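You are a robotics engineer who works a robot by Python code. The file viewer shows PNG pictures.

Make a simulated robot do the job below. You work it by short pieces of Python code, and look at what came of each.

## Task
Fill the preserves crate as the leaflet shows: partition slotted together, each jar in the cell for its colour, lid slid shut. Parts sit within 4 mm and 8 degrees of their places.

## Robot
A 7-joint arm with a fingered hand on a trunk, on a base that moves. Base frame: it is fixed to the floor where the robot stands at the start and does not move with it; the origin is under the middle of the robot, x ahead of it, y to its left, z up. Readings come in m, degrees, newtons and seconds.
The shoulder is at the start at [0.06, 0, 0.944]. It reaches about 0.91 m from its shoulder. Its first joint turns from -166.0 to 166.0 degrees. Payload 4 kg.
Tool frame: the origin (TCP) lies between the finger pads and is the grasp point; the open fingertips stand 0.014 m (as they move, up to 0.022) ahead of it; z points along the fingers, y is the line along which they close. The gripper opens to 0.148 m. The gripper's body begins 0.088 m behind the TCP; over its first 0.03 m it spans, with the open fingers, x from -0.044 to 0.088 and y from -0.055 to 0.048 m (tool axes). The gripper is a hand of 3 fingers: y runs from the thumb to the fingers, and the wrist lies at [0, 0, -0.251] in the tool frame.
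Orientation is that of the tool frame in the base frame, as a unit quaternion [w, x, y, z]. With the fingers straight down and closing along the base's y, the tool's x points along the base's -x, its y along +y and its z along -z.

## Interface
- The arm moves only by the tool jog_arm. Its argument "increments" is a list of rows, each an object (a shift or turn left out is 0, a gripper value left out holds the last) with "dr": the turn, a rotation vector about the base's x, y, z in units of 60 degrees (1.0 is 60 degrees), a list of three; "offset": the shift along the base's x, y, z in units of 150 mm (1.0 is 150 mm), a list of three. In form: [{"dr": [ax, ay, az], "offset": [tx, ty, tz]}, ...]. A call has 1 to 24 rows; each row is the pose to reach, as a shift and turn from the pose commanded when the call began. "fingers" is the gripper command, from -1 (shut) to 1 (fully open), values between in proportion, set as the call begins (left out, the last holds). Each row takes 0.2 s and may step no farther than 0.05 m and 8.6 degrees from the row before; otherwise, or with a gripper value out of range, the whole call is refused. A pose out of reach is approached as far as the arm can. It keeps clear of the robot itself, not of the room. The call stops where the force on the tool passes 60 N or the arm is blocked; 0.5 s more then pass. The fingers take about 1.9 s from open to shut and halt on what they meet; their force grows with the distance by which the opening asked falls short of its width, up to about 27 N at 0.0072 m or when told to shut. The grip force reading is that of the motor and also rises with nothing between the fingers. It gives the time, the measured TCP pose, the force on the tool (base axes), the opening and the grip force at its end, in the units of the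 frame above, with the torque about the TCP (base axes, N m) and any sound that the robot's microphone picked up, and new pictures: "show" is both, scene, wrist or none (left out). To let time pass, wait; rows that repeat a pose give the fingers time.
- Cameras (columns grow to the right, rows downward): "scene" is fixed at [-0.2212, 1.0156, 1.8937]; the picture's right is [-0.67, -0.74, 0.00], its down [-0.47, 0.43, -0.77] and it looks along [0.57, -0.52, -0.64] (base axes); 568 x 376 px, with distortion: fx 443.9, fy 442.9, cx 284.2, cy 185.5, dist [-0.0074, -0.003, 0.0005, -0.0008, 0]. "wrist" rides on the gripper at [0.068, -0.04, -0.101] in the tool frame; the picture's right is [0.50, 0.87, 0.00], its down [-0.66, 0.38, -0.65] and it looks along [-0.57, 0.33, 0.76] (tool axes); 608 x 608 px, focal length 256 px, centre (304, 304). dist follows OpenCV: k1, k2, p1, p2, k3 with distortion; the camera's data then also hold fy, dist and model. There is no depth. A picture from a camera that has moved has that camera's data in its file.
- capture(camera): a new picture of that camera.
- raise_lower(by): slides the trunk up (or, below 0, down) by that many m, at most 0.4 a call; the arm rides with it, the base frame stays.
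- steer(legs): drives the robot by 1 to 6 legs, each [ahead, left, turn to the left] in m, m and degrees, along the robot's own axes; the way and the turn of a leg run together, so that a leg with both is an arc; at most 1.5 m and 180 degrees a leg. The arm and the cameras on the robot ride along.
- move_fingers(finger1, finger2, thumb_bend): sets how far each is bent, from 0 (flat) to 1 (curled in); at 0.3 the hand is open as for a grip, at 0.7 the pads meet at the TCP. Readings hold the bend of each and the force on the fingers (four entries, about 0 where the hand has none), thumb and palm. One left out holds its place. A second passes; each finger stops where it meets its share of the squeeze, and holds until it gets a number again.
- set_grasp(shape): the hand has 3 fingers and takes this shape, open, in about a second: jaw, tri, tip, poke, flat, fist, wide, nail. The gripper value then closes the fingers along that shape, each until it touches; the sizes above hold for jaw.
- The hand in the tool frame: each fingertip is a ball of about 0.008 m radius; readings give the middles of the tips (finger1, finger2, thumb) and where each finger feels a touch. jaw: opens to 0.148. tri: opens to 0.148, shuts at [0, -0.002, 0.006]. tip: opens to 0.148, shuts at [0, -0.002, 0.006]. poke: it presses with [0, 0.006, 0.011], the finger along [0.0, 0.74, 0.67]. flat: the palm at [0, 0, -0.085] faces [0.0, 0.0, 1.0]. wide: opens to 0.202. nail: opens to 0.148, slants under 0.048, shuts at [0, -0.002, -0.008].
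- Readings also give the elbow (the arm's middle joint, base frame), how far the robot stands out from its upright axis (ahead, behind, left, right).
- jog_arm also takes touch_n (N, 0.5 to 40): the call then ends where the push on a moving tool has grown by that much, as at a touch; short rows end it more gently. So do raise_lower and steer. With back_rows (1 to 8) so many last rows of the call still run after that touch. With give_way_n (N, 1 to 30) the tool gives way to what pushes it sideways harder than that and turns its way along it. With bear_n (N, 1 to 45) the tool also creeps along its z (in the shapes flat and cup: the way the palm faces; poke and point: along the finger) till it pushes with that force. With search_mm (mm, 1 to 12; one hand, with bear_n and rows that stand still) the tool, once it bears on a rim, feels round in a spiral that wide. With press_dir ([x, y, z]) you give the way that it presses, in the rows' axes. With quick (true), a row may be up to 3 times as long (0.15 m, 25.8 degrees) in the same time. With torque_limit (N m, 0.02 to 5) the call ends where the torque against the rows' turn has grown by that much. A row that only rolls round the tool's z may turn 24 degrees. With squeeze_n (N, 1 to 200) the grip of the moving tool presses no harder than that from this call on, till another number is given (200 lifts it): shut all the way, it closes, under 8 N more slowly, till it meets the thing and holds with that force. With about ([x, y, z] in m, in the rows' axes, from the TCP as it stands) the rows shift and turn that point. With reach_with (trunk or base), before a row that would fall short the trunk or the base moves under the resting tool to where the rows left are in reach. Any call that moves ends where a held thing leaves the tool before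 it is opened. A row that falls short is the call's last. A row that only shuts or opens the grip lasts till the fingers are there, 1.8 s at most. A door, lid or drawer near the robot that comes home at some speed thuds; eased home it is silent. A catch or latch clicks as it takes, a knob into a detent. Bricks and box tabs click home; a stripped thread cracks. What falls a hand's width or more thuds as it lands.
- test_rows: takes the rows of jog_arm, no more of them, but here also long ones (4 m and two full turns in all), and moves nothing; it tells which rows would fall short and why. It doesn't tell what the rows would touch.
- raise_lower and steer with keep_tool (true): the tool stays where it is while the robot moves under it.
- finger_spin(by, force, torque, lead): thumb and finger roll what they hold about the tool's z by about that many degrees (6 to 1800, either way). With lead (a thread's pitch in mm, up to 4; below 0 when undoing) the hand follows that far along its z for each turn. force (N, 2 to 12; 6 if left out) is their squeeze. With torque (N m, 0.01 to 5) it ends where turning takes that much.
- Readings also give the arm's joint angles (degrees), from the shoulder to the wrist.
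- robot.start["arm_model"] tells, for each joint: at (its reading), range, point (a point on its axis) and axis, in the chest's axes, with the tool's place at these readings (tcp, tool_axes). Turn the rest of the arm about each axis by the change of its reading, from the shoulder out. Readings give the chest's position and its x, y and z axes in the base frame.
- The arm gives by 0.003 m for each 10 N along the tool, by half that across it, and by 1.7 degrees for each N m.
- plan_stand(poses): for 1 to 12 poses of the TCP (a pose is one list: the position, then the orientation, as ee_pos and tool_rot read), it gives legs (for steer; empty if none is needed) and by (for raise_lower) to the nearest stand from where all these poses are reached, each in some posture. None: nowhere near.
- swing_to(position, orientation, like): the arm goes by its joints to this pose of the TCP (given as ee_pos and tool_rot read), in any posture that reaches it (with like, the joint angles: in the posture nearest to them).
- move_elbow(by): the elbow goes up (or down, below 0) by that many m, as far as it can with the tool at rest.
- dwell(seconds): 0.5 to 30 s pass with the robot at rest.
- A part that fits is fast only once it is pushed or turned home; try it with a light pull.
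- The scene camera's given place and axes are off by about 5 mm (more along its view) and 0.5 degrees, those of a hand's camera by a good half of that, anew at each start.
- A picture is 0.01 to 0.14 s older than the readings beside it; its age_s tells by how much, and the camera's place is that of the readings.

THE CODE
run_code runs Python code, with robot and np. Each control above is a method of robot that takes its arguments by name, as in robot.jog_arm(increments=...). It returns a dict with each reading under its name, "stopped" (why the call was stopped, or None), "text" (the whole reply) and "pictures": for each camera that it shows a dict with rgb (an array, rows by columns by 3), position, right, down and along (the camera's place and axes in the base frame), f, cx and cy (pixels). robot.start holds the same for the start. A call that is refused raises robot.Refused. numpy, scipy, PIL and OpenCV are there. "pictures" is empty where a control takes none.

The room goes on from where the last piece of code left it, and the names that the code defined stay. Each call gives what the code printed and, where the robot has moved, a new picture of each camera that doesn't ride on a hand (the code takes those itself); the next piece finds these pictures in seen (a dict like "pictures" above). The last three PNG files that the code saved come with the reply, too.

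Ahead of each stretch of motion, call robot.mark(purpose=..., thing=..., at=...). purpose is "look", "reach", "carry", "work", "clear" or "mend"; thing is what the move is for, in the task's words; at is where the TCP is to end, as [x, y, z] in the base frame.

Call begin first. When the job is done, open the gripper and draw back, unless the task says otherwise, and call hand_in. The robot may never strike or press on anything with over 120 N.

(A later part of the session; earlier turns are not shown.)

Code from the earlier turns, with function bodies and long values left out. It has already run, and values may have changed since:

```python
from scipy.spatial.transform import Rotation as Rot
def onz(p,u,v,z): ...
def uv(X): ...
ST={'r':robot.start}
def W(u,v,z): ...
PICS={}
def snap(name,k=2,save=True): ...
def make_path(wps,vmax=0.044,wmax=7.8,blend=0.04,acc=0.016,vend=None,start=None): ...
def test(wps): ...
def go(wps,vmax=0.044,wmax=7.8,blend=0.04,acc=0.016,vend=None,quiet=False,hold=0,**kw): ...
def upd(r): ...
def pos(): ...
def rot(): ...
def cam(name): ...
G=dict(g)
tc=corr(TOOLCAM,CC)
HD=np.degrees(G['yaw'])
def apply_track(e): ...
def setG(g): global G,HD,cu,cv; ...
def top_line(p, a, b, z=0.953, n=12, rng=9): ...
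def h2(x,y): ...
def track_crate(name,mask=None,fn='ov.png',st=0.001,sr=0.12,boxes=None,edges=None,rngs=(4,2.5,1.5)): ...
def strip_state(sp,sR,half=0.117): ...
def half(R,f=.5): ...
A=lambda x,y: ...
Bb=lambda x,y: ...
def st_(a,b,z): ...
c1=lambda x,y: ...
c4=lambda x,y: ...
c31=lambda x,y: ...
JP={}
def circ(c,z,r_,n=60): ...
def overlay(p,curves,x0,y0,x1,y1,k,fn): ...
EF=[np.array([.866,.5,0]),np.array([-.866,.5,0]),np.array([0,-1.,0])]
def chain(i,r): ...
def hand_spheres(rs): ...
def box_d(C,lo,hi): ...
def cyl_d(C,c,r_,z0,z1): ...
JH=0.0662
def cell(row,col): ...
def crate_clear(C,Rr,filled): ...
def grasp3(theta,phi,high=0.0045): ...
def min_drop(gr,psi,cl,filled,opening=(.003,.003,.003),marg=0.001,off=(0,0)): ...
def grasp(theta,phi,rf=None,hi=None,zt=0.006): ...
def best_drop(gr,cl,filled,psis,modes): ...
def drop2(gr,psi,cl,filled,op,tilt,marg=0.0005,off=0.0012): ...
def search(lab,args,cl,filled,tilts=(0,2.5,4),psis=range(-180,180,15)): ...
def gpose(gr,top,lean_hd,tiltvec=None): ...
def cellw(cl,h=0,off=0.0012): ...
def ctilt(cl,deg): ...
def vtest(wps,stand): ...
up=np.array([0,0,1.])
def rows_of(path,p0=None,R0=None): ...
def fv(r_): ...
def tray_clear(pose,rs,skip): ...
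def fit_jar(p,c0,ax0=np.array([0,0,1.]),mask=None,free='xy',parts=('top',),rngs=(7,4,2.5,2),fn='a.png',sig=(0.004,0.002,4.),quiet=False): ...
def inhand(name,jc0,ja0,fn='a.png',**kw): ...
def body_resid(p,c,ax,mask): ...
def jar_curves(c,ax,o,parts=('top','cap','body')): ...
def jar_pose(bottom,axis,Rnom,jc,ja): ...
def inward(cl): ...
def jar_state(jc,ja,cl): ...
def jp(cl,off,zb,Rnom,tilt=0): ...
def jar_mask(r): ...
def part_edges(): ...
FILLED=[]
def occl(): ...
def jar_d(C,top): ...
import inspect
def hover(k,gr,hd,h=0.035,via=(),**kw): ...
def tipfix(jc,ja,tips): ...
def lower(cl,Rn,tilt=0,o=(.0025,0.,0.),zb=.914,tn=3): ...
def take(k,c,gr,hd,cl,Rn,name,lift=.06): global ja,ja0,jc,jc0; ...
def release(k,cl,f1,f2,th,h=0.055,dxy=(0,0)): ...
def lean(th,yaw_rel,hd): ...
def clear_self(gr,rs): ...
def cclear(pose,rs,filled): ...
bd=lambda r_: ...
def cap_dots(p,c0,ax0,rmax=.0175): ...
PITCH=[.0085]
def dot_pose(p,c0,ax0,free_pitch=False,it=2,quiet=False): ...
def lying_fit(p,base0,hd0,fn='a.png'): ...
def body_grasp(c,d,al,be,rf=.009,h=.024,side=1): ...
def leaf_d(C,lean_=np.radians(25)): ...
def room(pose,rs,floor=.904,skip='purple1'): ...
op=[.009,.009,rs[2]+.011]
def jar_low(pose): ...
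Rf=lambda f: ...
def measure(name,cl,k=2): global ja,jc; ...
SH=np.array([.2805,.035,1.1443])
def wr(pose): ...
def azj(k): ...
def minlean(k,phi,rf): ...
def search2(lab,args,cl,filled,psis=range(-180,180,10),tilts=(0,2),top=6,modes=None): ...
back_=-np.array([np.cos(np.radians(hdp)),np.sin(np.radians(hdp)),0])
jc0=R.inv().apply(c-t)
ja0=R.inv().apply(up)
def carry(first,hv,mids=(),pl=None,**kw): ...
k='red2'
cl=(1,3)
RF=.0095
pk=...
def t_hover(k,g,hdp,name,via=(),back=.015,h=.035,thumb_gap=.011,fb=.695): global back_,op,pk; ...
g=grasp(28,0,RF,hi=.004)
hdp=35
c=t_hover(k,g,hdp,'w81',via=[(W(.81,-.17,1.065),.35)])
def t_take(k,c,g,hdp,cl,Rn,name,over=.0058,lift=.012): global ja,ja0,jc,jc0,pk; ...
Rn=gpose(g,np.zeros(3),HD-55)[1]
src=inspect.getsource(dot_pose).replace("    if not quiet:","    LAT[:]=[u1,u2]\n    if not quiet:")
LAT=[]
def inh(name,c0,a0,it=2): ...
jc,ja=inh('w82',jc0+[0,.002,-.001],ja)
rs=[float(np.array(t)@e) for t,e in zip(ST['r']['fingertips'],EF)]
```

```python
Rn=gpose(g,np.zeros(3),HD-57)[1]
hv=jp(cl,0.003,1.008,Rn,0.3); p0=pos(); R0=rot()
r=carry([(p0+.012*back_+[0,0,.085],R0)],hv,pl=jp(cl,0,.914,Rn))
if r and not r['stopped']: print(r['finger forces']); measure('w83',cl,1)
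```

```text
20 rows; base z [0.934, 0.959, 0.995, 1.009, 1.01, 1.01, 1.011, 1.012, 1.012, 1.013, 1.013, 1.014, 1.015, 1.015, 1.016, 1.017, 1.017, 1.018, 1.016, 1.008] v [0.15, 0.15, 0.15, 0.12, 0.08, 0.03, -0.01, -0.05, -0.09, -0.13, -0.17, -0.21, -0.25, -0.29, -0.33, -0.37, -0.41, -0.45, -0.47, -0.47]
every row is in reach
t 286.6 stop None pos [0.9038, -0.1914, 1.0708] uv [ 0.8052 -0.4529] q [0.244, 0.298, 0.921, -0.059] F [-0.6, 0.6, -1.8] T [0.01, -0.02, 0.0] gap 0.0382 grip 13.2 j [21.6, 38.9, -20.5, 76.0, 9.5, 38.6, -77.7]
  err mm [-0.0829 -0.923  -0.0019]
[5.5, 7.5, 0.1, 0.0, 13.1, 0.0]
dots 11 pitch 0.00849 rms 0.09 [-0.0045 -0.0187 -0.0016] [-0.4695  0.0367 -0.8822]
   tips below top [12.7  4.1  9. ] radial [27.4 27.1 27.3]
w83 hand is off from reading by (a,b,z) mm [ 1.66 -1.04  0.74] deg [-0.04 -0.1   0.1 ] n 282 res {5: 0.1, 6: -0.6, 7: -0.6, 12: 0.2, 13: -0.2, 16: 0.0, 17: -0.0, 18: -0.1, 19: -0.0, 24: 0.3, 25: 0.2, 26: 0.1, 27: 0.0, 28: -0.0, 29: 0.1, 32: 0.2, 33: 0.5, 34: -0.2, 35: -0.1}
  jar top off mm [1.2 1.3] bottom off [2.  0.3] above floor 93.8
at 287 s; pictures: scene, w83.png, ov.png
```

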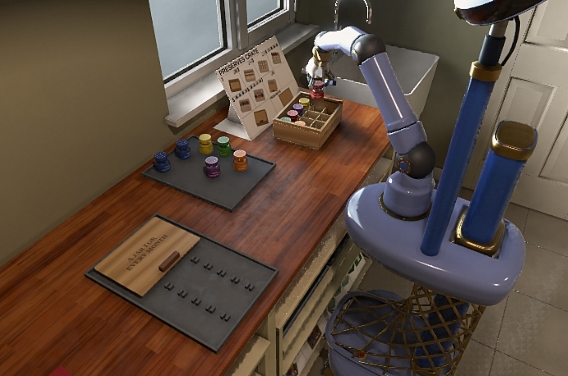

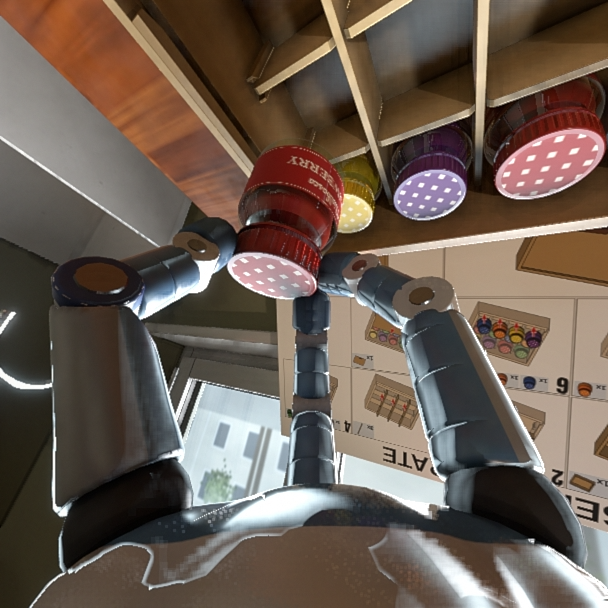

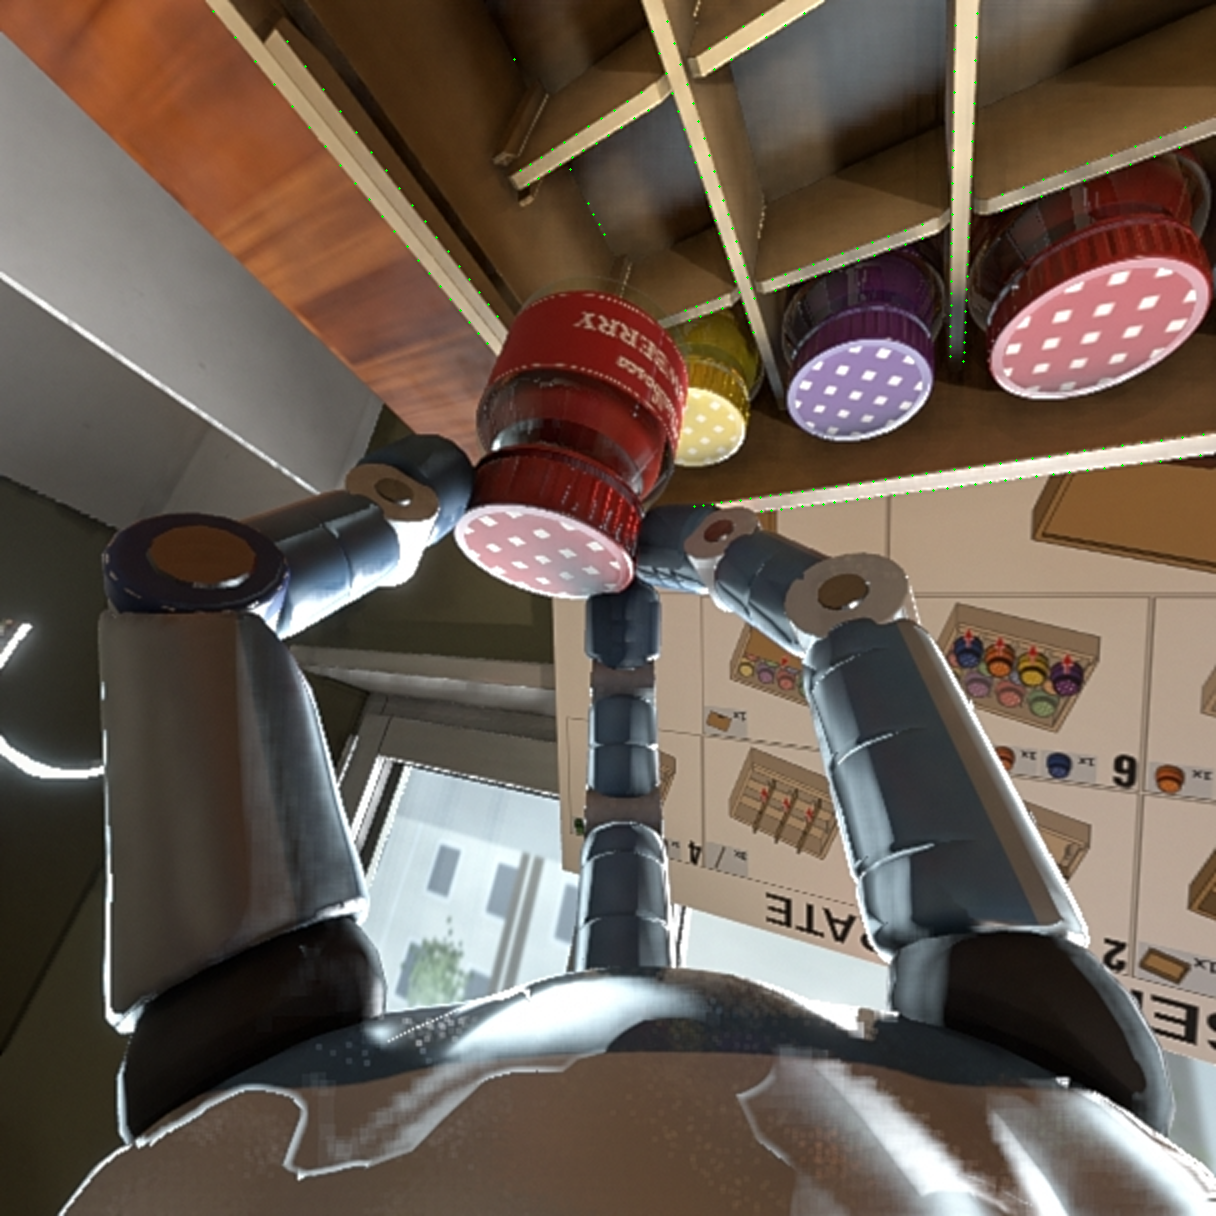

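```python
r=lower(cl,Rn,0.3,zb=.9145)
snap('w84',k=1)
jc_,ja_=inh('w84',jc,ja)
```

```text
t 290.8 stop None pos [0.9029, -0.193, 0.9787] uv [ 0.8039 -0.4542] q [0.236, 0.299, 0.923, -0.06] F [0.6, 0.8, 0.2] T [-0.02, 0.01, 0.0] gap 0.0382 grip 12.9 j [23.4, 46.0, -17.6, 80.0, 10.5, 28.4, -78.0]
  err mm [-1.4194  0.8382  0.7244]
[5.5, 7.8, 0.0, 0.1, 13.5, 0.0] [[0.009, 0.007, 0.0066], [-0.0102, 0.0066, 0.0071], [-0.0002, -0.0464, 0.0051]]
  jar top off mm [-1.   1.6] bottom off [-1.3  1.4] above floor 0.5
dots 10 pitch 0.0085 rms 0.07 [-0.0047 -0.0187 -0.0014] [-0.4664  0.038  -0.8838]
   tips below top [12.5  4.   8.9] radial [27.5 26.9 27.4]
at 291 s; pictures: scene, w84.png
```

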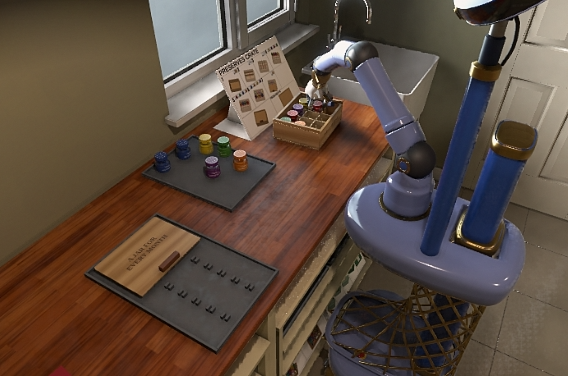

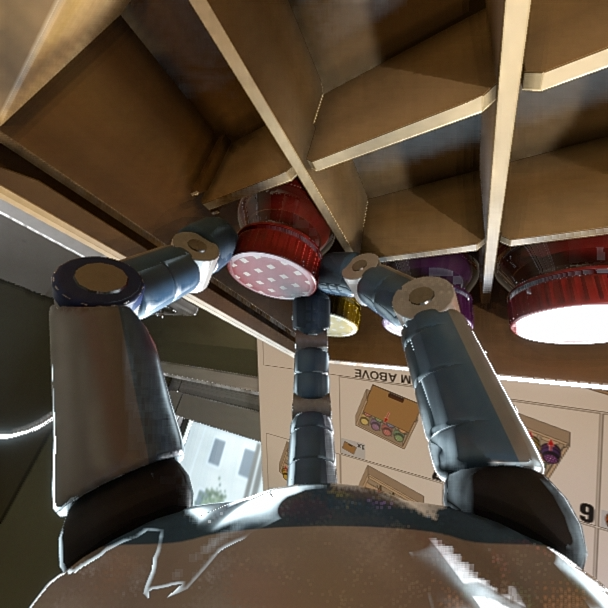

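```python
r=release('red2',cl,.67,.67,.467)
snap('w85',k=1)
k='blue2'; cl=(1,1); RF2=.008
for th in (50,52):
    g=grasp(th,180,RF2,hi=.0036)
    for hd_ in (24,28,32):
        pk=gpose(g,JP[k],hd_); print(th,hd_,round(wr(pk),3),tray_clear((pk[0]+pk[1].apply([0,.004,0]),pk[1]),[RF2,RF2,g[2][2]+.011],k))
    print(g[2],np.array([g[0]+g[1].apply(EF[i]*g[2][i]+[0,0,.006]) for i in range(3)]),clear_self(g,g[2]))
    for ps in (0,10,20,30,40):
        pl=gpose(g,cellw(cl,0,0),HD+ps); print('  ',ps,round(wr(gpose(g,cellw(cl,.1,0),HD+ps)),3),cclear(pl,g[2],FILLED),cclear(pl,np.array(g[2])+[.003,.003,.004],FILLED))
```

```text
[[0.0112, 0.0081, 0.0057], [-0.0082, 0.0081, 0.0069], [0.0001, -0.0525, 0.0064]] [0.0, 0.9, 0.0, 0.1, 0.0, 0.1] [0.4, 0.1, 0.4]
t 293.7 stop None pos [0.9031, -0.1939, 1.0324] uv [ 0.8038 -0.4551] q [0.234, 0.299, 0.923, -0.06] F [-0.5, -0.1, 0.2] T [-0.02, -0.03, 0.01] gap 0.0452 grip 0.1 j [23.0, 41.8, -18.5, 77.3, 9.0, 35.3, -77.4]
  err mm [ 0.1579 -0.0916 -1.0532]
[0.1, 0.0, 0.0, 0.0, 0.0, 0.0]
50 24 0.652 {}
50 28 0.653 {}
50 32 0.655 {}
[0.008, 0.008, np.float64(0.050838368712955995)] [[ 0.0045 -0.0272 -0.0036]
 [-0.0045 -0.0272 -0.0142]
 [ 0.      0.0276 -0.0089]] [-0.9, -0.9, -0.9]
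   0 0.468 [13.3, 1.4, 1.9, 23.0] [15.3, -0.6, -1.4, 23.0]
   10 0.498 [13.3, 1.4, 4.5, 22.7] [15.3, -0.6, 0.7, 22.7]
   20 0.531 [13.3, 1.4, 6.7, 22.7] [15.3, -0.6, 3.5, 22.7]
   30 0.565 [13.3, 1.4, 8.0, 23.2] [15.3, -0.6, 7.6, 23.2]
   40 0.599 [13.3, 1.4, 8.0, 26.1] [12.4, -0.6, 8.0, 26.1]
52 24 0.647 {}
52 28 0.648 {}
52 32 0.65 {}
[0.008, 0.008, np.float64(0.05086842865094905)] [[ 0.0043 -0.0273 -0.0036]
 [-0.0043 -0.0273 -0.0145]
 [ 0.      0.0276 -0.0091]] [-0.9, -0.9, -0.9]
   0 0.463 [13.3, 0.2, 2.0, 19.5] [15.4, -1.9, -1.4, 19.5]
   10 0.495 [13.3, 0.2, 4.5, 18.9] [15.4, -1.9, 0.7, 18.9]
   20 0.529 [13.3, 0.2, 6.7, 18.8] [15.4, -1.9, 3.5, 18.8]
   30 0.564 [13.3, 0.2, 7.9, 19.1] [15.4, -1.9, 7.6, 19.1]
   40 0.599 [13.3, 0.2, 7.9, 21.8] [12.6, -1.9, 7.9, 21.8]
at 294 s; pictures: scene, w85.png
```

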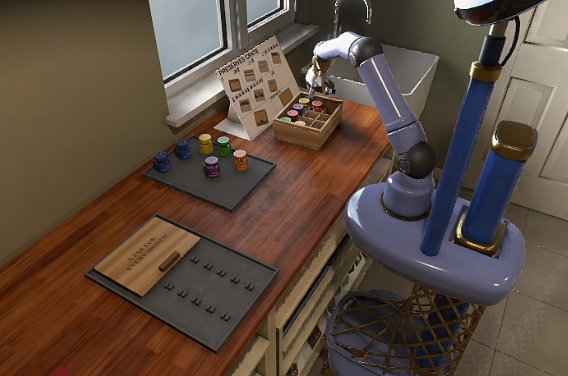

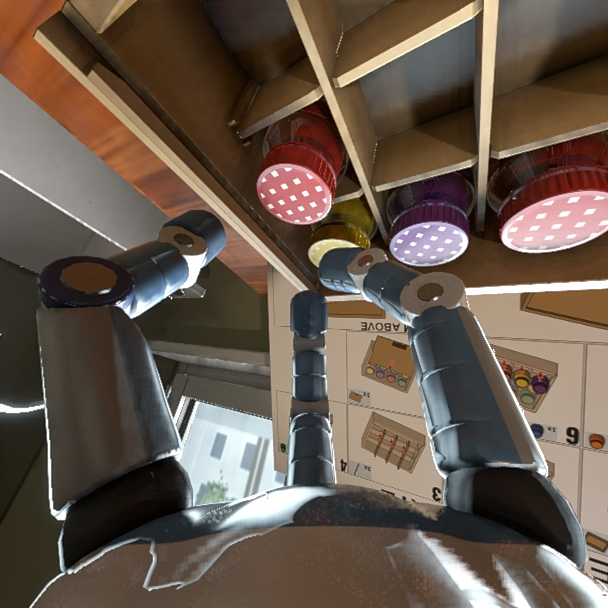

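```python
def wrist_bend(pose):
    z=pose[1].apply([0,0,1.]); w=pose[0]-.251*z; d=w-SH; L=np.linalg.norm(d); a,b=.3388,.3255
    L=min(L,a+b-1e-4); x=(a*a-b*b+L*L)/(2*L); e=d/np.linalg.norm(d); n=up-(up@e)*e; n/=np.linalg.norm(n)
    E=SH+x*e+np.sqrt(a*a-x*x)*n; f=(w-E)/np.linalg.norm(w-E); return round(float(np.degrees(np.arccos(f@z))))
g=grasp(50,180,RF2,hi=.0035); hdp=28
c=t_hover(k,g,hdp,'w86',via=[(W(.80,-.33,1.075),lean(14,-45,-10)),(W(.86,-.10,1.07),lean(22,-130,20))],back=.025,fb=.708)
```

```text
21 (28.5, 23.1, 151.9)
every row is in reach
t 299.4 stop None pos [1.0025, 0.4239, 1.0047] uv [1.0834 0.1047] q [-0.103, 0.88, 0.217, 0.409] F [0.1, -0.1, -0.3] T [-0.01, -0.01, 0.01] gap 0.0531 grip 0.1 j [-23.1, 66.4, -30.0, 49.2, 53.0, 22.7, 60.5]
  err mm [ 0.0246  1.444  -0.756 ]
[[0.0082, 0.0043, 0.0064], [-0.007, 0.004, 0.0057], [0.0005, -0.0629, 0.0058]]
dots 12 pitch 0.00849 rms 0.05 [1.0137 0.4609 0.976 ] [-0.0037 -0.0007  1.    ]
[-0.0028 -0.0002 -0.0002]
at 299 s; pictures: scene, w86.png
```

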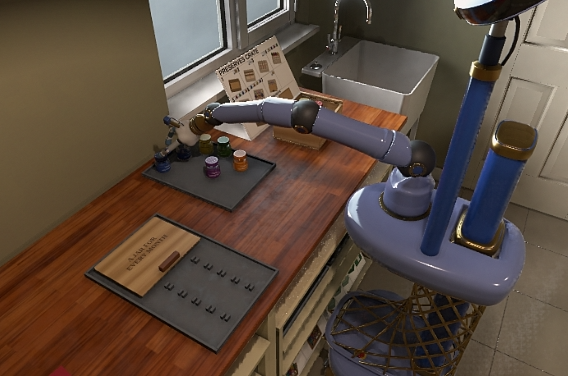

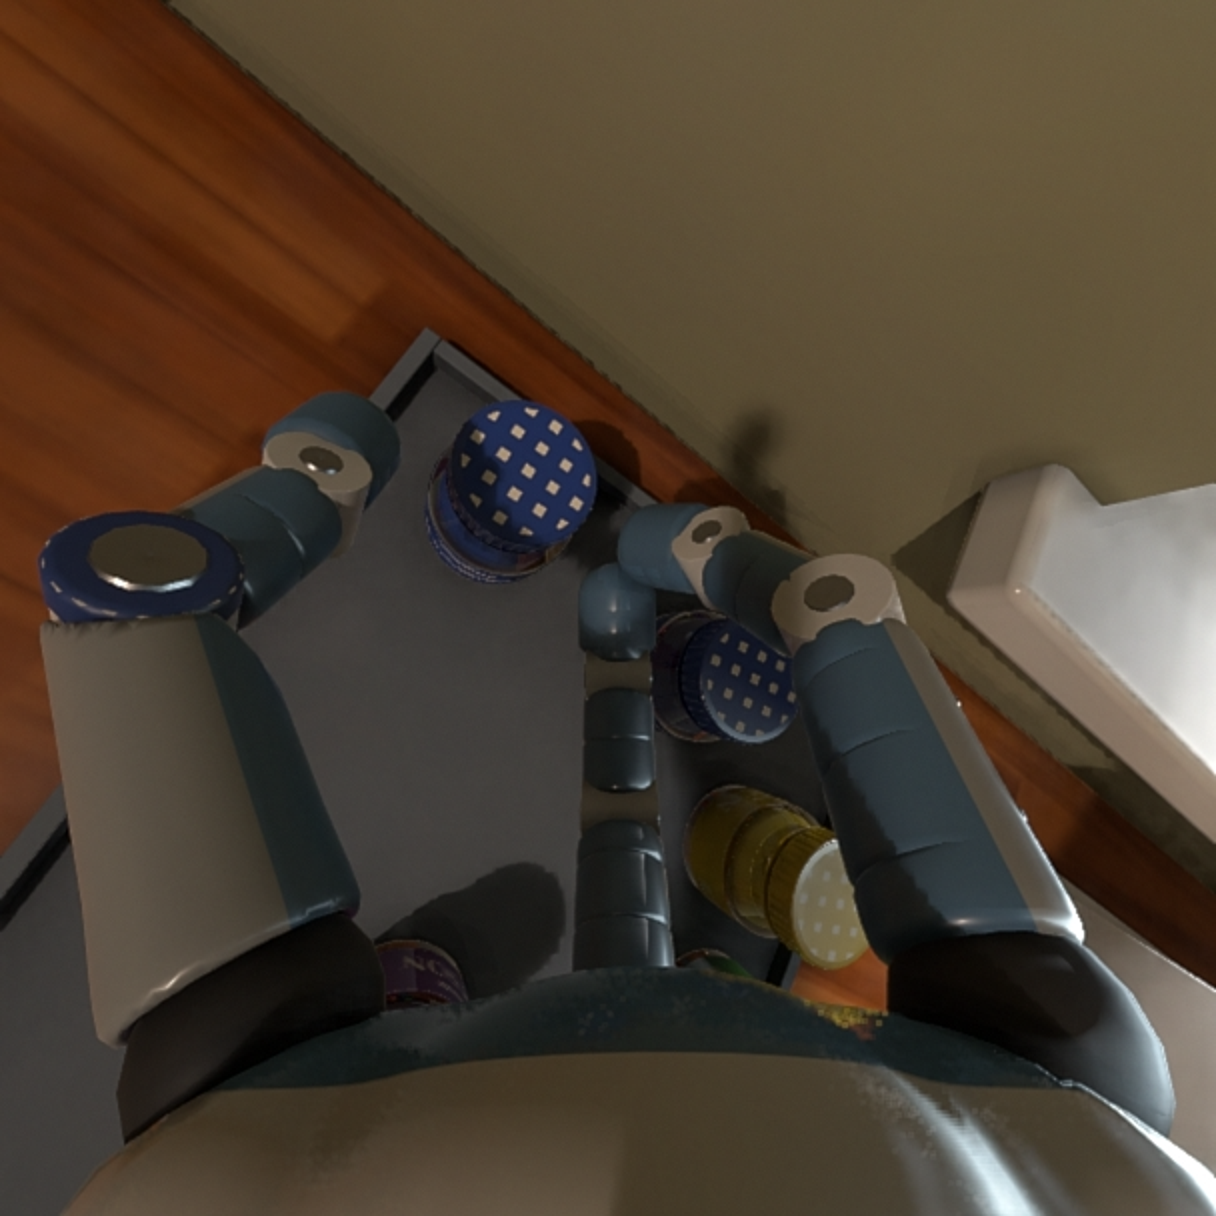

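```python
Rn=gpose(g,np.zeros(3),HD+22)[1]
r=t_take(k,c,g,hdp,cl,Rn,'w87')
```

```text
t 301.1 stop None pos [1.0214, 0.4372, 0.9711] uv [1.1054 0.1118] q [-0.1, 0.88, 0.22, 0.41] F [0.8, -0.9, -0.2] T [0.0, -0.01, -0.03] gap 0.0534 grip 1.2 j [-21.3, 76.3, -34.4, 35.2, 50.9, 25.7, 69.1]
  err mm [ 0.5285 -0.6957  0.8727]
[[0.0079, 0.0085, 0.0072], [-0.0073, 0.008, 0.0057], [0.0003, -0.0449, 0.006]] [0.68, 0.69, 0.5] [8.4, 6.2, 0.0, 0.0, 14.7, 0.0] [-0.5, 0.4, -0.7]
[ 0.0063 -0.0242  0.0003] [ 0.7648  0.0046 -0.6442]
dots 13 pitch 0.00849 rms 0.06 [ 0.0069 -0.0184  0.0005] [ 0.7661  0.0222 -0.6424]
   tips below top [ 3.  13.7  9.2] radial [27.6 27.2 26.3]
t 303.5 stop None pos [1.0208, 0.4363, 0.9833] uv [1.1046 0.1111] q [-0.099, 0.88, 0.22, 0.41] F [0.1, -0.2, -2.1] T [-0.06, 0.01, 0.0] gap 0.0404 grip 6.4 j [-21.6, 75.0, -34.6, 35.9, 50.6, 26.5, 69.2]
  err mm [-0.8849 -0.3313  0.3126]
[[0.0067, 0.0057, 0.0068], [-0.0069, 0.0061, 0.0071], [0.0005, -0.0487, 0.0065]] [3.8, 2.5, 0.0, 0.0, 5.6, 0.0]
dots 13 pitch 0.0085 rms 0.06 [ 0.0058 -0.0235  0.0001] [ 0.729   0.0212 -0.6842]
   tips below top [ 3.3 13.4  8.8] radial [29.8 30.1 25. ]
at 303 s; pictures: scene, w87.png
```

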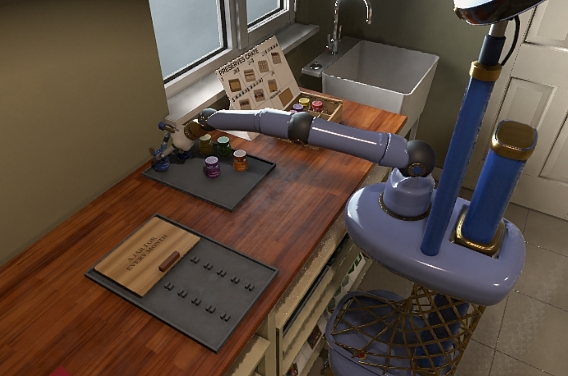

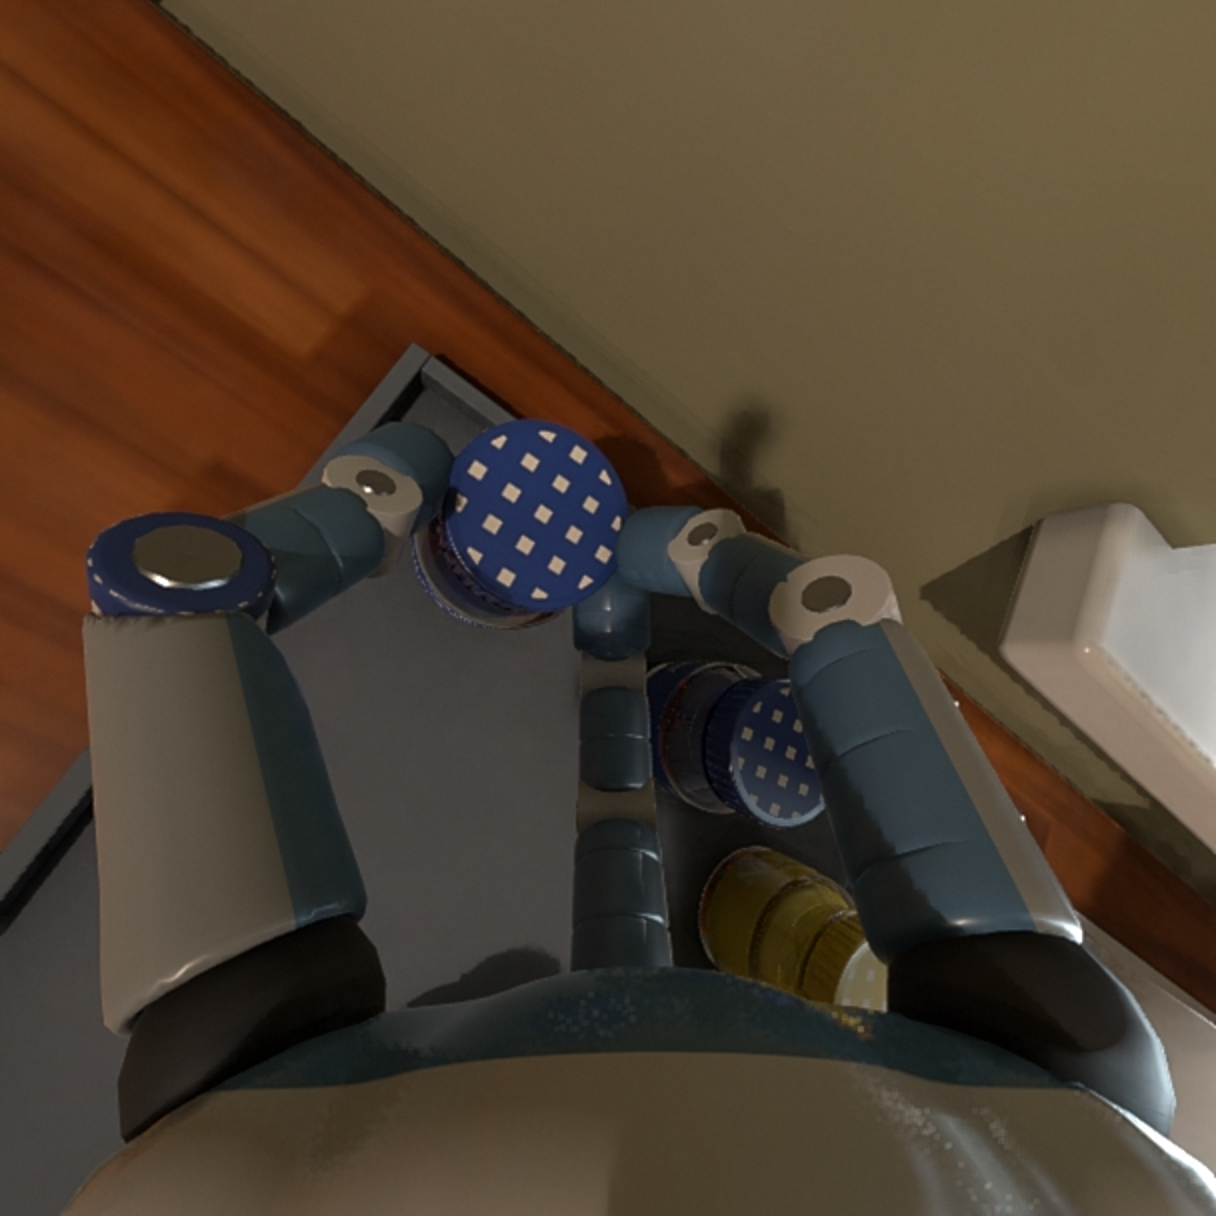

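```python
print(ST['r']['text'])
r_=robot.capture(camera='wrist'); print({k_:v for k_,v in r_.items() if k_!='pictures'}, {k_:v for k_,v in r_['pictures']['wrist'].items() if k_!='rgb'})
snap('w88'); print(inh('w88',jc,ja))
```

```text
time: 303.5
ee_pos: [1.0208, 0.4363, 0.9833]
tool_rot: [-0.099, 0.88, 0.22, 0.41]
force: [0.1, -0.2, -2.1]
wrist_torque: [-0.06, 0.01, 0.0]
finger_gap: 0.0404
grip_force: 6.4
shape: fingers
bend: [0.69, 0.69, 0.48]
finger forces: [3.8, 2.5, 0.0, 0.0, 5.6, 0.0]
fingertips: [[0.0067, 0.0057, 0.0068], [-0.0069, 0.0061, 0.0071], [0.0005, -0.0487, 0.0065]]
touch: [[0.0077, 0.0012, 0.0063], [-0.0045, 0.0001, 0.0082], [0.0002, -0.043, 0.006]]
joint angles: [-21.6, 75.0, -34.6, 35.9, 50.6, 26.5, 69.2]
elbow: [0.5523, 0.2252, 1.1975]
joints allow a turn about the tool's z of: [110.0, -280.0]
trunk travel left (down, up): [-0.576, 0.014]
robot x, y, heading: [0.2212, 0.021, 16.8]
stands out: [0.909, 0.323, 0.341, 0.3]
chest position: [0.2226, 0.0187, 1.1416]
chest axes: [[0.9564, 0.2921, -0.0002], [-0.2921, 0.9564, -0.0002], [0.0001, 0.0002, 1.0]]
{'stopped': None, 'text': 'taken', 'taken': ''} {'position': array([0.9713, 0.4571, 1.1025]), 'right': array([ 0.6882, -0.613 ,  0.3879]), 'down': array([-0.6382, -0.7659, -0.0781]), 'along': array([ 0.3449, -0.1938, -0.9184]), 'f': 255.8, 'cx': 304.0, 'cy': 304.0, 'age_s': 0.097}
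dots 13 pitch 0.00849 rms 0.06 [ 0.0058 -0.0235  0.0002] [ 0.7289  0.0211 -0.6843]
   tips below top [ 3.3 13.4  8.7] radial [29.8 30.1 25. ]
(array([ 0.0058, -0.0235,  0.0002]), array([ 0.7289,  0.0211, -0.6843]))
at 303 s; pictures: w88.png
```

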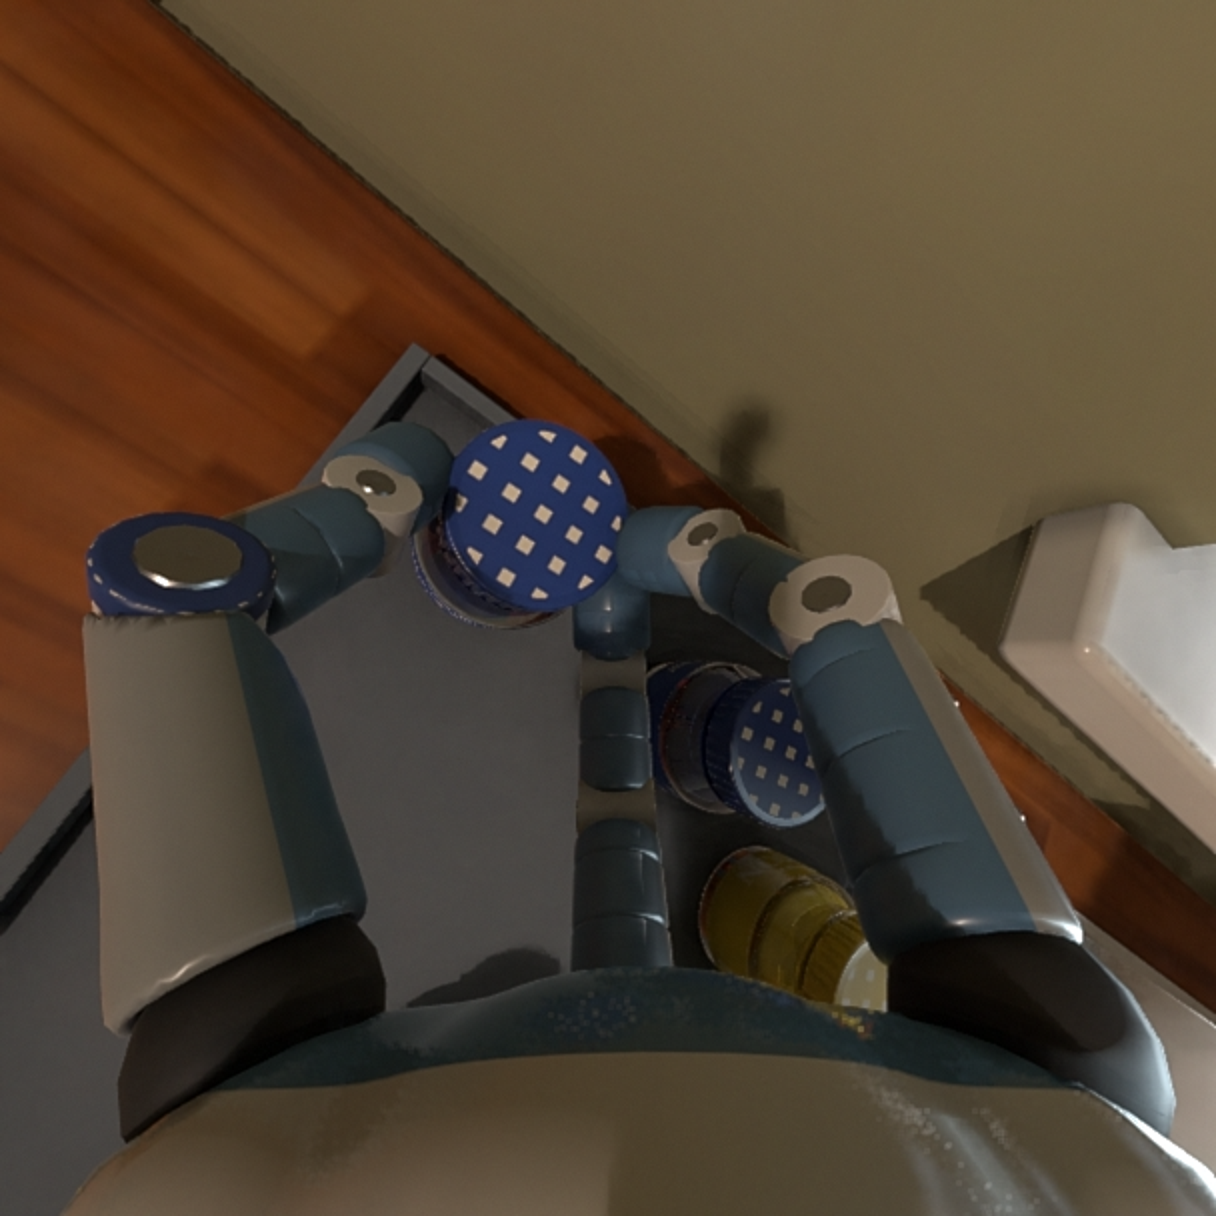

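```python
for i in range(3):
    r=upd(robot.dwell(seconds=.5)); print(r['time'],r['bend'],r['fingertips'],r['finger forces'],r['grip_force'],r['force'])
    snap('w89',save=False); inh('w89',jc,ja)
```

```text
304.0 [0.66, 0.69, 0.52] [[0.0092, 0.0097, 0.0087], [-0.0061, 0.0092, 0.0062], [0.0002, -0.0442, 0.0067]] [8.1, 6.3, 0.1, 0.0, 14.1, 0.0] 14.4 [-0.3, 0.0, -1.7]
dots 13 pitch 0.0085 rms 0.06 [ 0.0075 -0.0154  0.0018] [ 0.7903 -0.0147 -0.6125]
   tips below top [ 3.3 13.9  8.4] radial [25.9 24.9 28.9]
304.5 [0.71, 0.7, 0.45] [[0.0059, 0.0007, 0.0058], [-0.0087, -0.0004, 0.0065], [-0.0002, -0.0541, 0.0045]] [3.3, 4.0, 0.0, 0.1, 7.4, 0.0] 7.1 [-0.6, -0.4, -1.6]
dots 13 pitch 0.0085 rms 0.06 [ 0.0058 -0.026   0.    ] [ 0.7453  0.0153 -0.6665]
   tips below top [ 3.4 14.7  7.9] radial [27.1 26.3 28. ]
305.0 [0.69, 0.69, 0.47] [[0.0075, 0.0044, 0.0067], [-0.0068, 0.0046, 0.0059], [0.0003, -0.0495, 0.0047]] [9.7, 0.9, 0.0, 0.0, 10.0, 0.0] 10.9 [0.0, 1.0, -2.2]
dots 13 pitch 0.0085 rms 0.06 [ 0.0063 -0.0234  0.0007] [ 0.7414  0.0131 -0.6709]
   tips below top [ 2.8 12.8  7.5] radial [28.4 28.6 26. ]
at 305 s; pictures: scene
```

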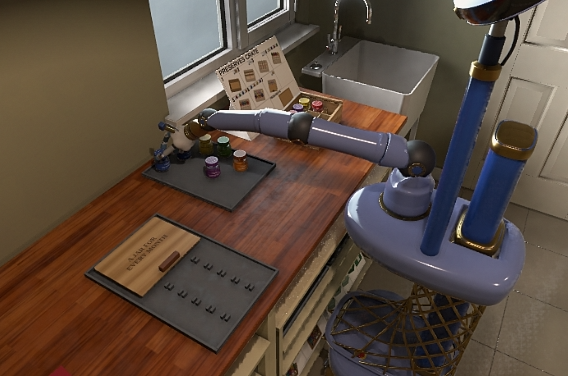

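```python
robot.mark(purpose='mend',thing='blue jar',at=[float(a) for a in pos()])
r=upd(robot.move_fingers(finger1=.697,finger2=.697,thumb_bend=.487)); print(r['time'],r['bend'],r['fingertips'],r['finger forces'],r['grip_force'],r['force'])
snap('w90',save=False); inh('w90',jc,ja)
for i in range(2):
    r=upd(robot.dwell(seconds=.5)); print(r['time'],r['bend'],r['fingertips'],r['finger forces'],r['grip_force'],r['force'])
    snap('w90',k=1); inh('w90',jc,ja)
```

```text
306.3 [0.69, 0.7, 0.48] [[0.009, 0.0051, 0.0063], [-0.008, 0.0026, 0.0043], [-0.0001, -0.0488, 0.0056]] [0.0, 0.5, 0.0, 0.1, 0.6, 0.0] 0.8 [0.3, -0.3, -0.2]
dots 12 pitch 0.0085 rms 0.07 [-0.0014 -0.025   0.009 ] [ 0.768  -0.0724 -0.6363]
   tips below top [-7.6  4.  -4.9] radial [31.1 28.5 23.6]
306.8 [0.69, 0.67, 0.48] [[0.009, 0.0051, 0.0063], [-0.0087, 0.0076, 0.0056], [-0.0005, -0.0479, 0.0059]] [0.0, 0.6, 0.1, 0.0, 0.1, 0.1] 0.3 [0.3, -1.7, 0.8]
dots 8 pitch 0.00849 rms 0.06 [-0.008  -0.02    0.0025] [ 0.7614  0.0054 -0.6483]
   tips below top [-10.7   2.4  -3.4] radial [28.6 27.7 28.9]
307.3 [0.69, 0.7, 0.48] [[0.009, 0.0051, 0.0063], [-0.0073, 0.0021, 0.006], [-0.0006, -0.049, 0.0058]] [0.0, 1.2, 0.0, 0.0, 0.8, 0.0] 1.2 [-0.4, -1.1, 1.1]
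dots 8 pitch 0.0085 rms 0.05 [ 0.0036 -0.023   0.0157] [ 0.7564 -0.0619 -0.6512]
   tips below top [-8.5  3.4 -4.9] radial [28.9 28.8 27.8]
at 307 s; pictures: scene, w90.png
```

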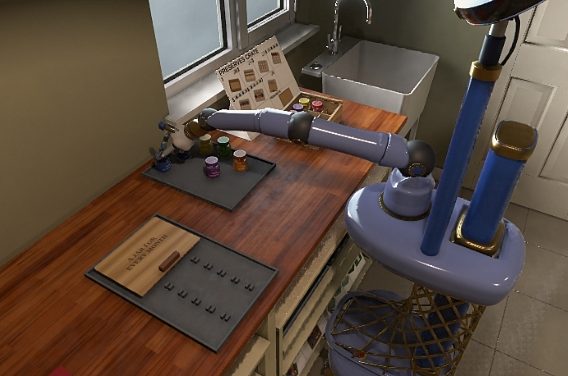

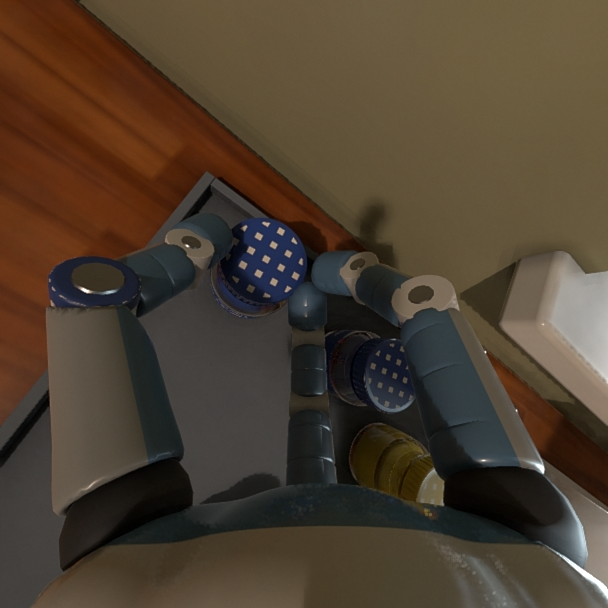

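```python
def body_up(k,th,hd,rf=.0098,h=.024):
    R=lean(th,180,hd); RR=.0265+.0056; yf=np.sqrt(RR**2-(.866*rf*np.cos(np.radians(th)))**2); yc=.5*rf-yf
    return (JP[k]-(JH-h)*up-R.apply([0,yc,.006]),R),[rf,rf,RR-yc]
r=upd(robot.move_fingers(finger1=.67,finger2=.67,thumb_bend=.362)); print(r['fingertips'],r['finger forces'])
snap('w91')
c,ax=dot_pose(cam('w91'),JP[k],up,it=3); print(c-JP[k])
JP[k]=np.r_[c[:2],.9762]
for hd_ in (22,28):
    pk,rs=body_up(k,50,hd_); yv=pk[1].apply([0,1.,0]); op=[.0098,.0098,.0725]
    print(hd_,wr(pk),rs,room((pk[0]+.004*yv,pk[1]),op,.91,k),uv(pk[0]),uv(pos()))
```

```text
[[0.0121, 0.0074, 0.006], [-0.0127, 0.0074, 0.0063], [0.0002, -0.0726, 0.0056]] [0.1, 0.2, 0.0, 0.1, 0.0, 0.1]
dots 13 pitch 0.0085 rms 0.06 [1.014  0.4566 0.976 ] [-0.0032  0.0028  1.    ]
[ 0.0002 -0.0043 -0.0002]
22 0.6488907631076561 [0.0098, 0.0098, np.float64(0.05883306316341989)] {'crate': (293.1, 66), 'leaf': (234.9, 63), 'rim': (152.3, 35), 'jar': (15.5, 12), 'floor': (9.6, 28)} [1.1017 0.1055] [1.1043 0.112 ]
28 0.6502335550869323 [0.0098, 0.0098, np.float64(0.05883306316341989)] {'crate': (276.6, 66), 'leaf': (224.1, 65), 'rim': (146.7, 63), 'jar': (10.5, 31), 'floor': (9.6, 28)} [1.1045 0.1054] [1.1043 0.112 ]
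at 308 s; pictures: scene, w91.png
```

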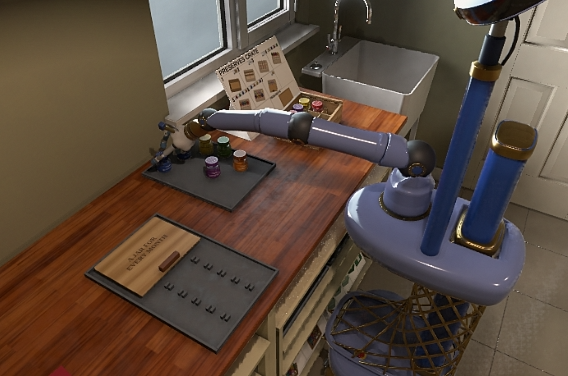

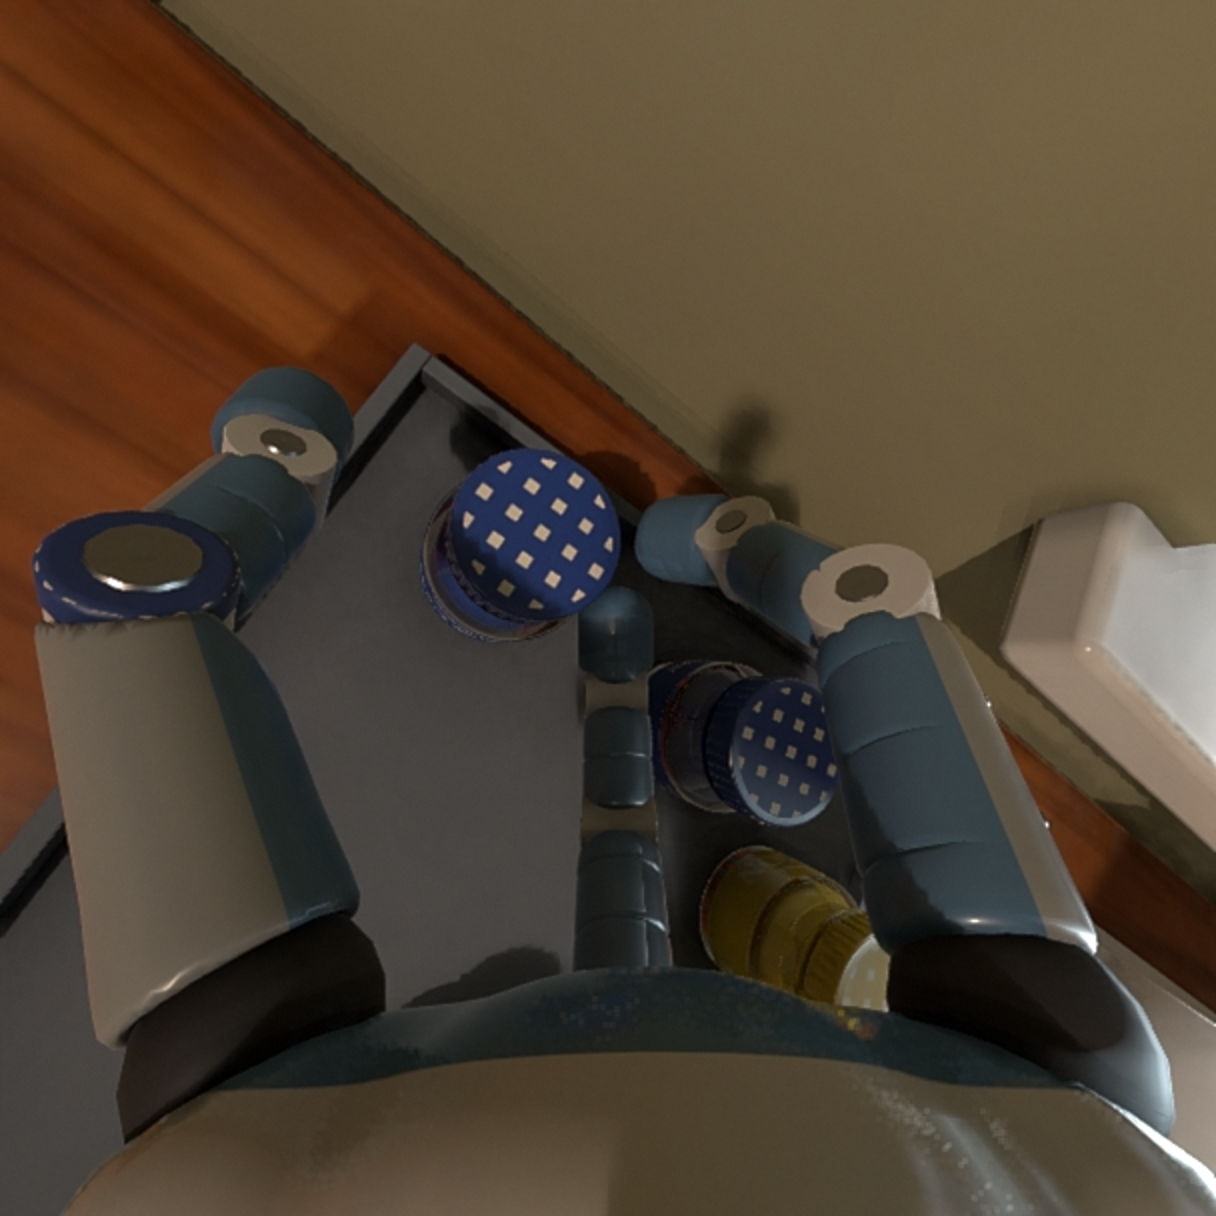

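```python
hdp=22
pk,rs=body_up(k,50,hdp); jcB=pk[1].inv().apply(JP[k]-pk[0]); jaB=pk[1].inv().apply(up)
for (u_,v_,hd_) in ((.96,.155,10),(.95,.155,0),(.94,.155,0),(.94,.155,-8)):
    dn=jar_pose(W(u_,v_,.91),up,lean(50,180,hd_),jcB,jaB)
    mids=[(pk[0]+f*(dn[0]-pk[0])+[0,0,.012],Rot.from_rotvec(f*(dn[1]*pk[1].inv()).as_rotvec())*pk[1]) for f in np.linspace(0,1,12)]
    print(u_,v_,hd_,'carry',min(room(m,rs,.91,k)['jar'][0] for m in mids),'down',room((dn[0]+dn[1].apply([0,.006,0]),dn[1]),[.0098,.0098,.0725],.91,k)['jar'],[wrist_bend(m) for m in mids[::3]+mids[-1:]],'dist',np.linalg.norm((W(u_,v_,0)-SH)[:2]).round(3))
print(uv(onz(cam('w86'),*h2(375,420),.916)),uv(onz(cam('w86'),*h2(20,900),.916)),uv(onz(cam('w86'),*h2(437,345),.916)))
search2('blue2 tri13',(13,150),(1,1),FILLED,top=10)
```

```text
0.96 0.155 10 carry -2.6 down (5.5, 11) [25, 18, 17, 20, 23] dist 0.712
0.95 0.155 0 carry 2.0 down (7.1, 10) [25, 20, 23, 29, 33] dist 0.703
0.94 0.155 0 carry 0.1 down (9.4, 9) [25, 19, 22, 29, 33] dist 0.693
0.94 0.155 -8 carry 4.5 down (12.3, 4) [25, 21, 27, 36, 41] dist 0.693
[1.1113 0.1929] [0.9309 0.1868] [1.1522 0.1924]
blue2 tri13 (1, 1) [(0, 0, 0), (0, -10, 0), (0, 10, 0), (0, -20, 0), (0, 20, 0), (0, -30, 0), (0, 30, 0), (0, -40, 0), (0, 40, 0), (0, -50, 0)]
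at 308 s; pictures: none, as the robot has not moved
```

```python
SET=W(.955,.152,.910)
pk,rs=body_up(k,50,hdp); yv=pk[1].apply([0,1.,0])
def lowpath(jc_,ja_): return [jar_pose(W(1.07,.156,.926),up,lean(50,180,10),jc_,ja_),jar_pose(W(.99,.158,.926),up,lean(50,180,-5),jc_,ja_),jar_pose(SET+[0,0,.008],up,lean(50,180,-5),jc_,ja_)]
L=[(pk[0]+[0,0,.012],pk[1])]+lowpath(jcB,jaB)
chk=[(a[0]+f*(b[0]-a[0]),Rot.from_rotvec(f*(b[1]*a[1].inv()).as_rotvec())*a[1]) for a,b in zip(L[:-1],L[1:]) for f in (0,.25,.5,.75,1)]
print([room(m,rs,.91,k)['jar'][0] for m in chk])
robot.mark(purpose='reach',thing='blue jar',at=[float(a) for a in pk[0]])
r=go([(np.r_[(pk[0]+.005*yv)[:2],pos()[2]-.012],pk[1]),(pk[0]+.005*yv,pk[1])],vmax=.016,acc=.006,blend=.006)
if not r['stopped']:
    r=upd(robot.move_fingers(finger1=.695,finger2=.695)); print(r['fingertips'],r['finger forces'])
    r=go([(pk[0]+.001*yv,pk[1])],vmax=.006,acc=.006)
    r=upd(robot.move_fingers(thumb_bend=.458)); print(r['fingertips'],r['bend'],r['finger forces'],r['force'])
    t,R=ST['best']; jc0=R.inv().apply(JP[k]-t); ja0=R.inv().apply(up)
    snap('w92a',save=False); jc,ja=inh('w92a',jc0+[0,.003,0],ja0)
    robot.mark(purpose='carry',thing='blue jar',at=[float(a) for a in jar_pose(SET,up,lean(50,180,-5),jc,ja)[0]])
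    r=go([(pos()+[0,0,.012],None)],vmax=.01,acc=.005,vend=.008); print(r['fingertips'],r['finger forces'])
    snap('w92',k=1); jc,ja=inh('w92',jc,ja)
```

```text
[19.6, 23.2, 23.7, 26.3, 30.9, 30.9, 28.9, 24.0, 24.0, 26.6, 26.6, 24.2, 19.7, 15.3, 12.4]
t 309.9 stop None pos [1.0223, 0.4254, 0.9377] uv [1.1027 0.1002] q [-0.082, 0.888, 0.175, 0.417] F [0.2, 0.4, -0.3] T [0.01, -0.01, -0.03] gap 0.0661 grip 0.1 j [-23.5, 79.3, -38.0, 37.3, 50.0, 21.3, 77.1]
  err mm [1.15   0.0061 0.6718]
[[0.0096, 0.0048, 0.0057], [-0.0079, 0.0047, 0.0055], [0.0002, -0.0726, 0.0056]] [0.0, 0.0, 0.0, 0.0, 0.0, 0.0]
t 311.6 stop None pos [1.0197, 0.4278, 0.9366] uv [1.101  0.1033] q [-0.081, 0.89, 0.172, 0.414] F [0.4, -0.8, -1.2] T [-0.02, -0.01, 0.03] gap 0.0641 grip 0.0 j [-24.0, 79.6, -39.0, 36.8, 49.7, 22.2, 78.9]
  err mm [ 0.0831 -0.6758 -0.9466]
[[0.0092, 0.0067, 0.0064], [-0.0092, 0.0062, 0.0067], [-0.0004, -0.0559, 0.0053]] [0.68, 0.68, 0.45] [6.8, 4.4, 0.1, 0.1, 11.9, 0.0] [0.1, 0.1, 0.3]
dots 13 pitch 0.0085 rms 0.07 [ 0.0334 -0.0226 -0.0218] [ 0.7649  0.0275 -0.6435]
   tips below top [35.8 50.1 44.2] radial [30.9 30.7 32.1]
t 313.7 stop None pos [1.019, 0.4305, 0.9496] uv [1.1011 0.1061] q [-0.081, 0.89, 0.172, 0.414] F [0.7, -0.4, -1.5] T [-0.05, 0.01, 0.0] gap 0.0476 grip 11.9 j [-24.3, 78.2, -39.2, 37.5, 49.4, 23.0, 79.0]
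  err mm [-0.3828  1.0532  1.2668]
[[0.0088, 0.0074, 0.0083], [-0.0092, 0.0062, 0.0067], [-0.0004, -0.0559, 0.0053]] [7.2, 4.5, 0.0, 0.0, 11.9, 0.0]
dots 13 pitch 0.0085 rms 0.07 [ 0.0329 -0.0229 -0.0223] [ 0.7614  0.0267 -0.6477]
   tips below top [37.3 50.  44.1] radial [32.2 30.9 31.8]
at 314 s; pictures: scene, w92.png
```

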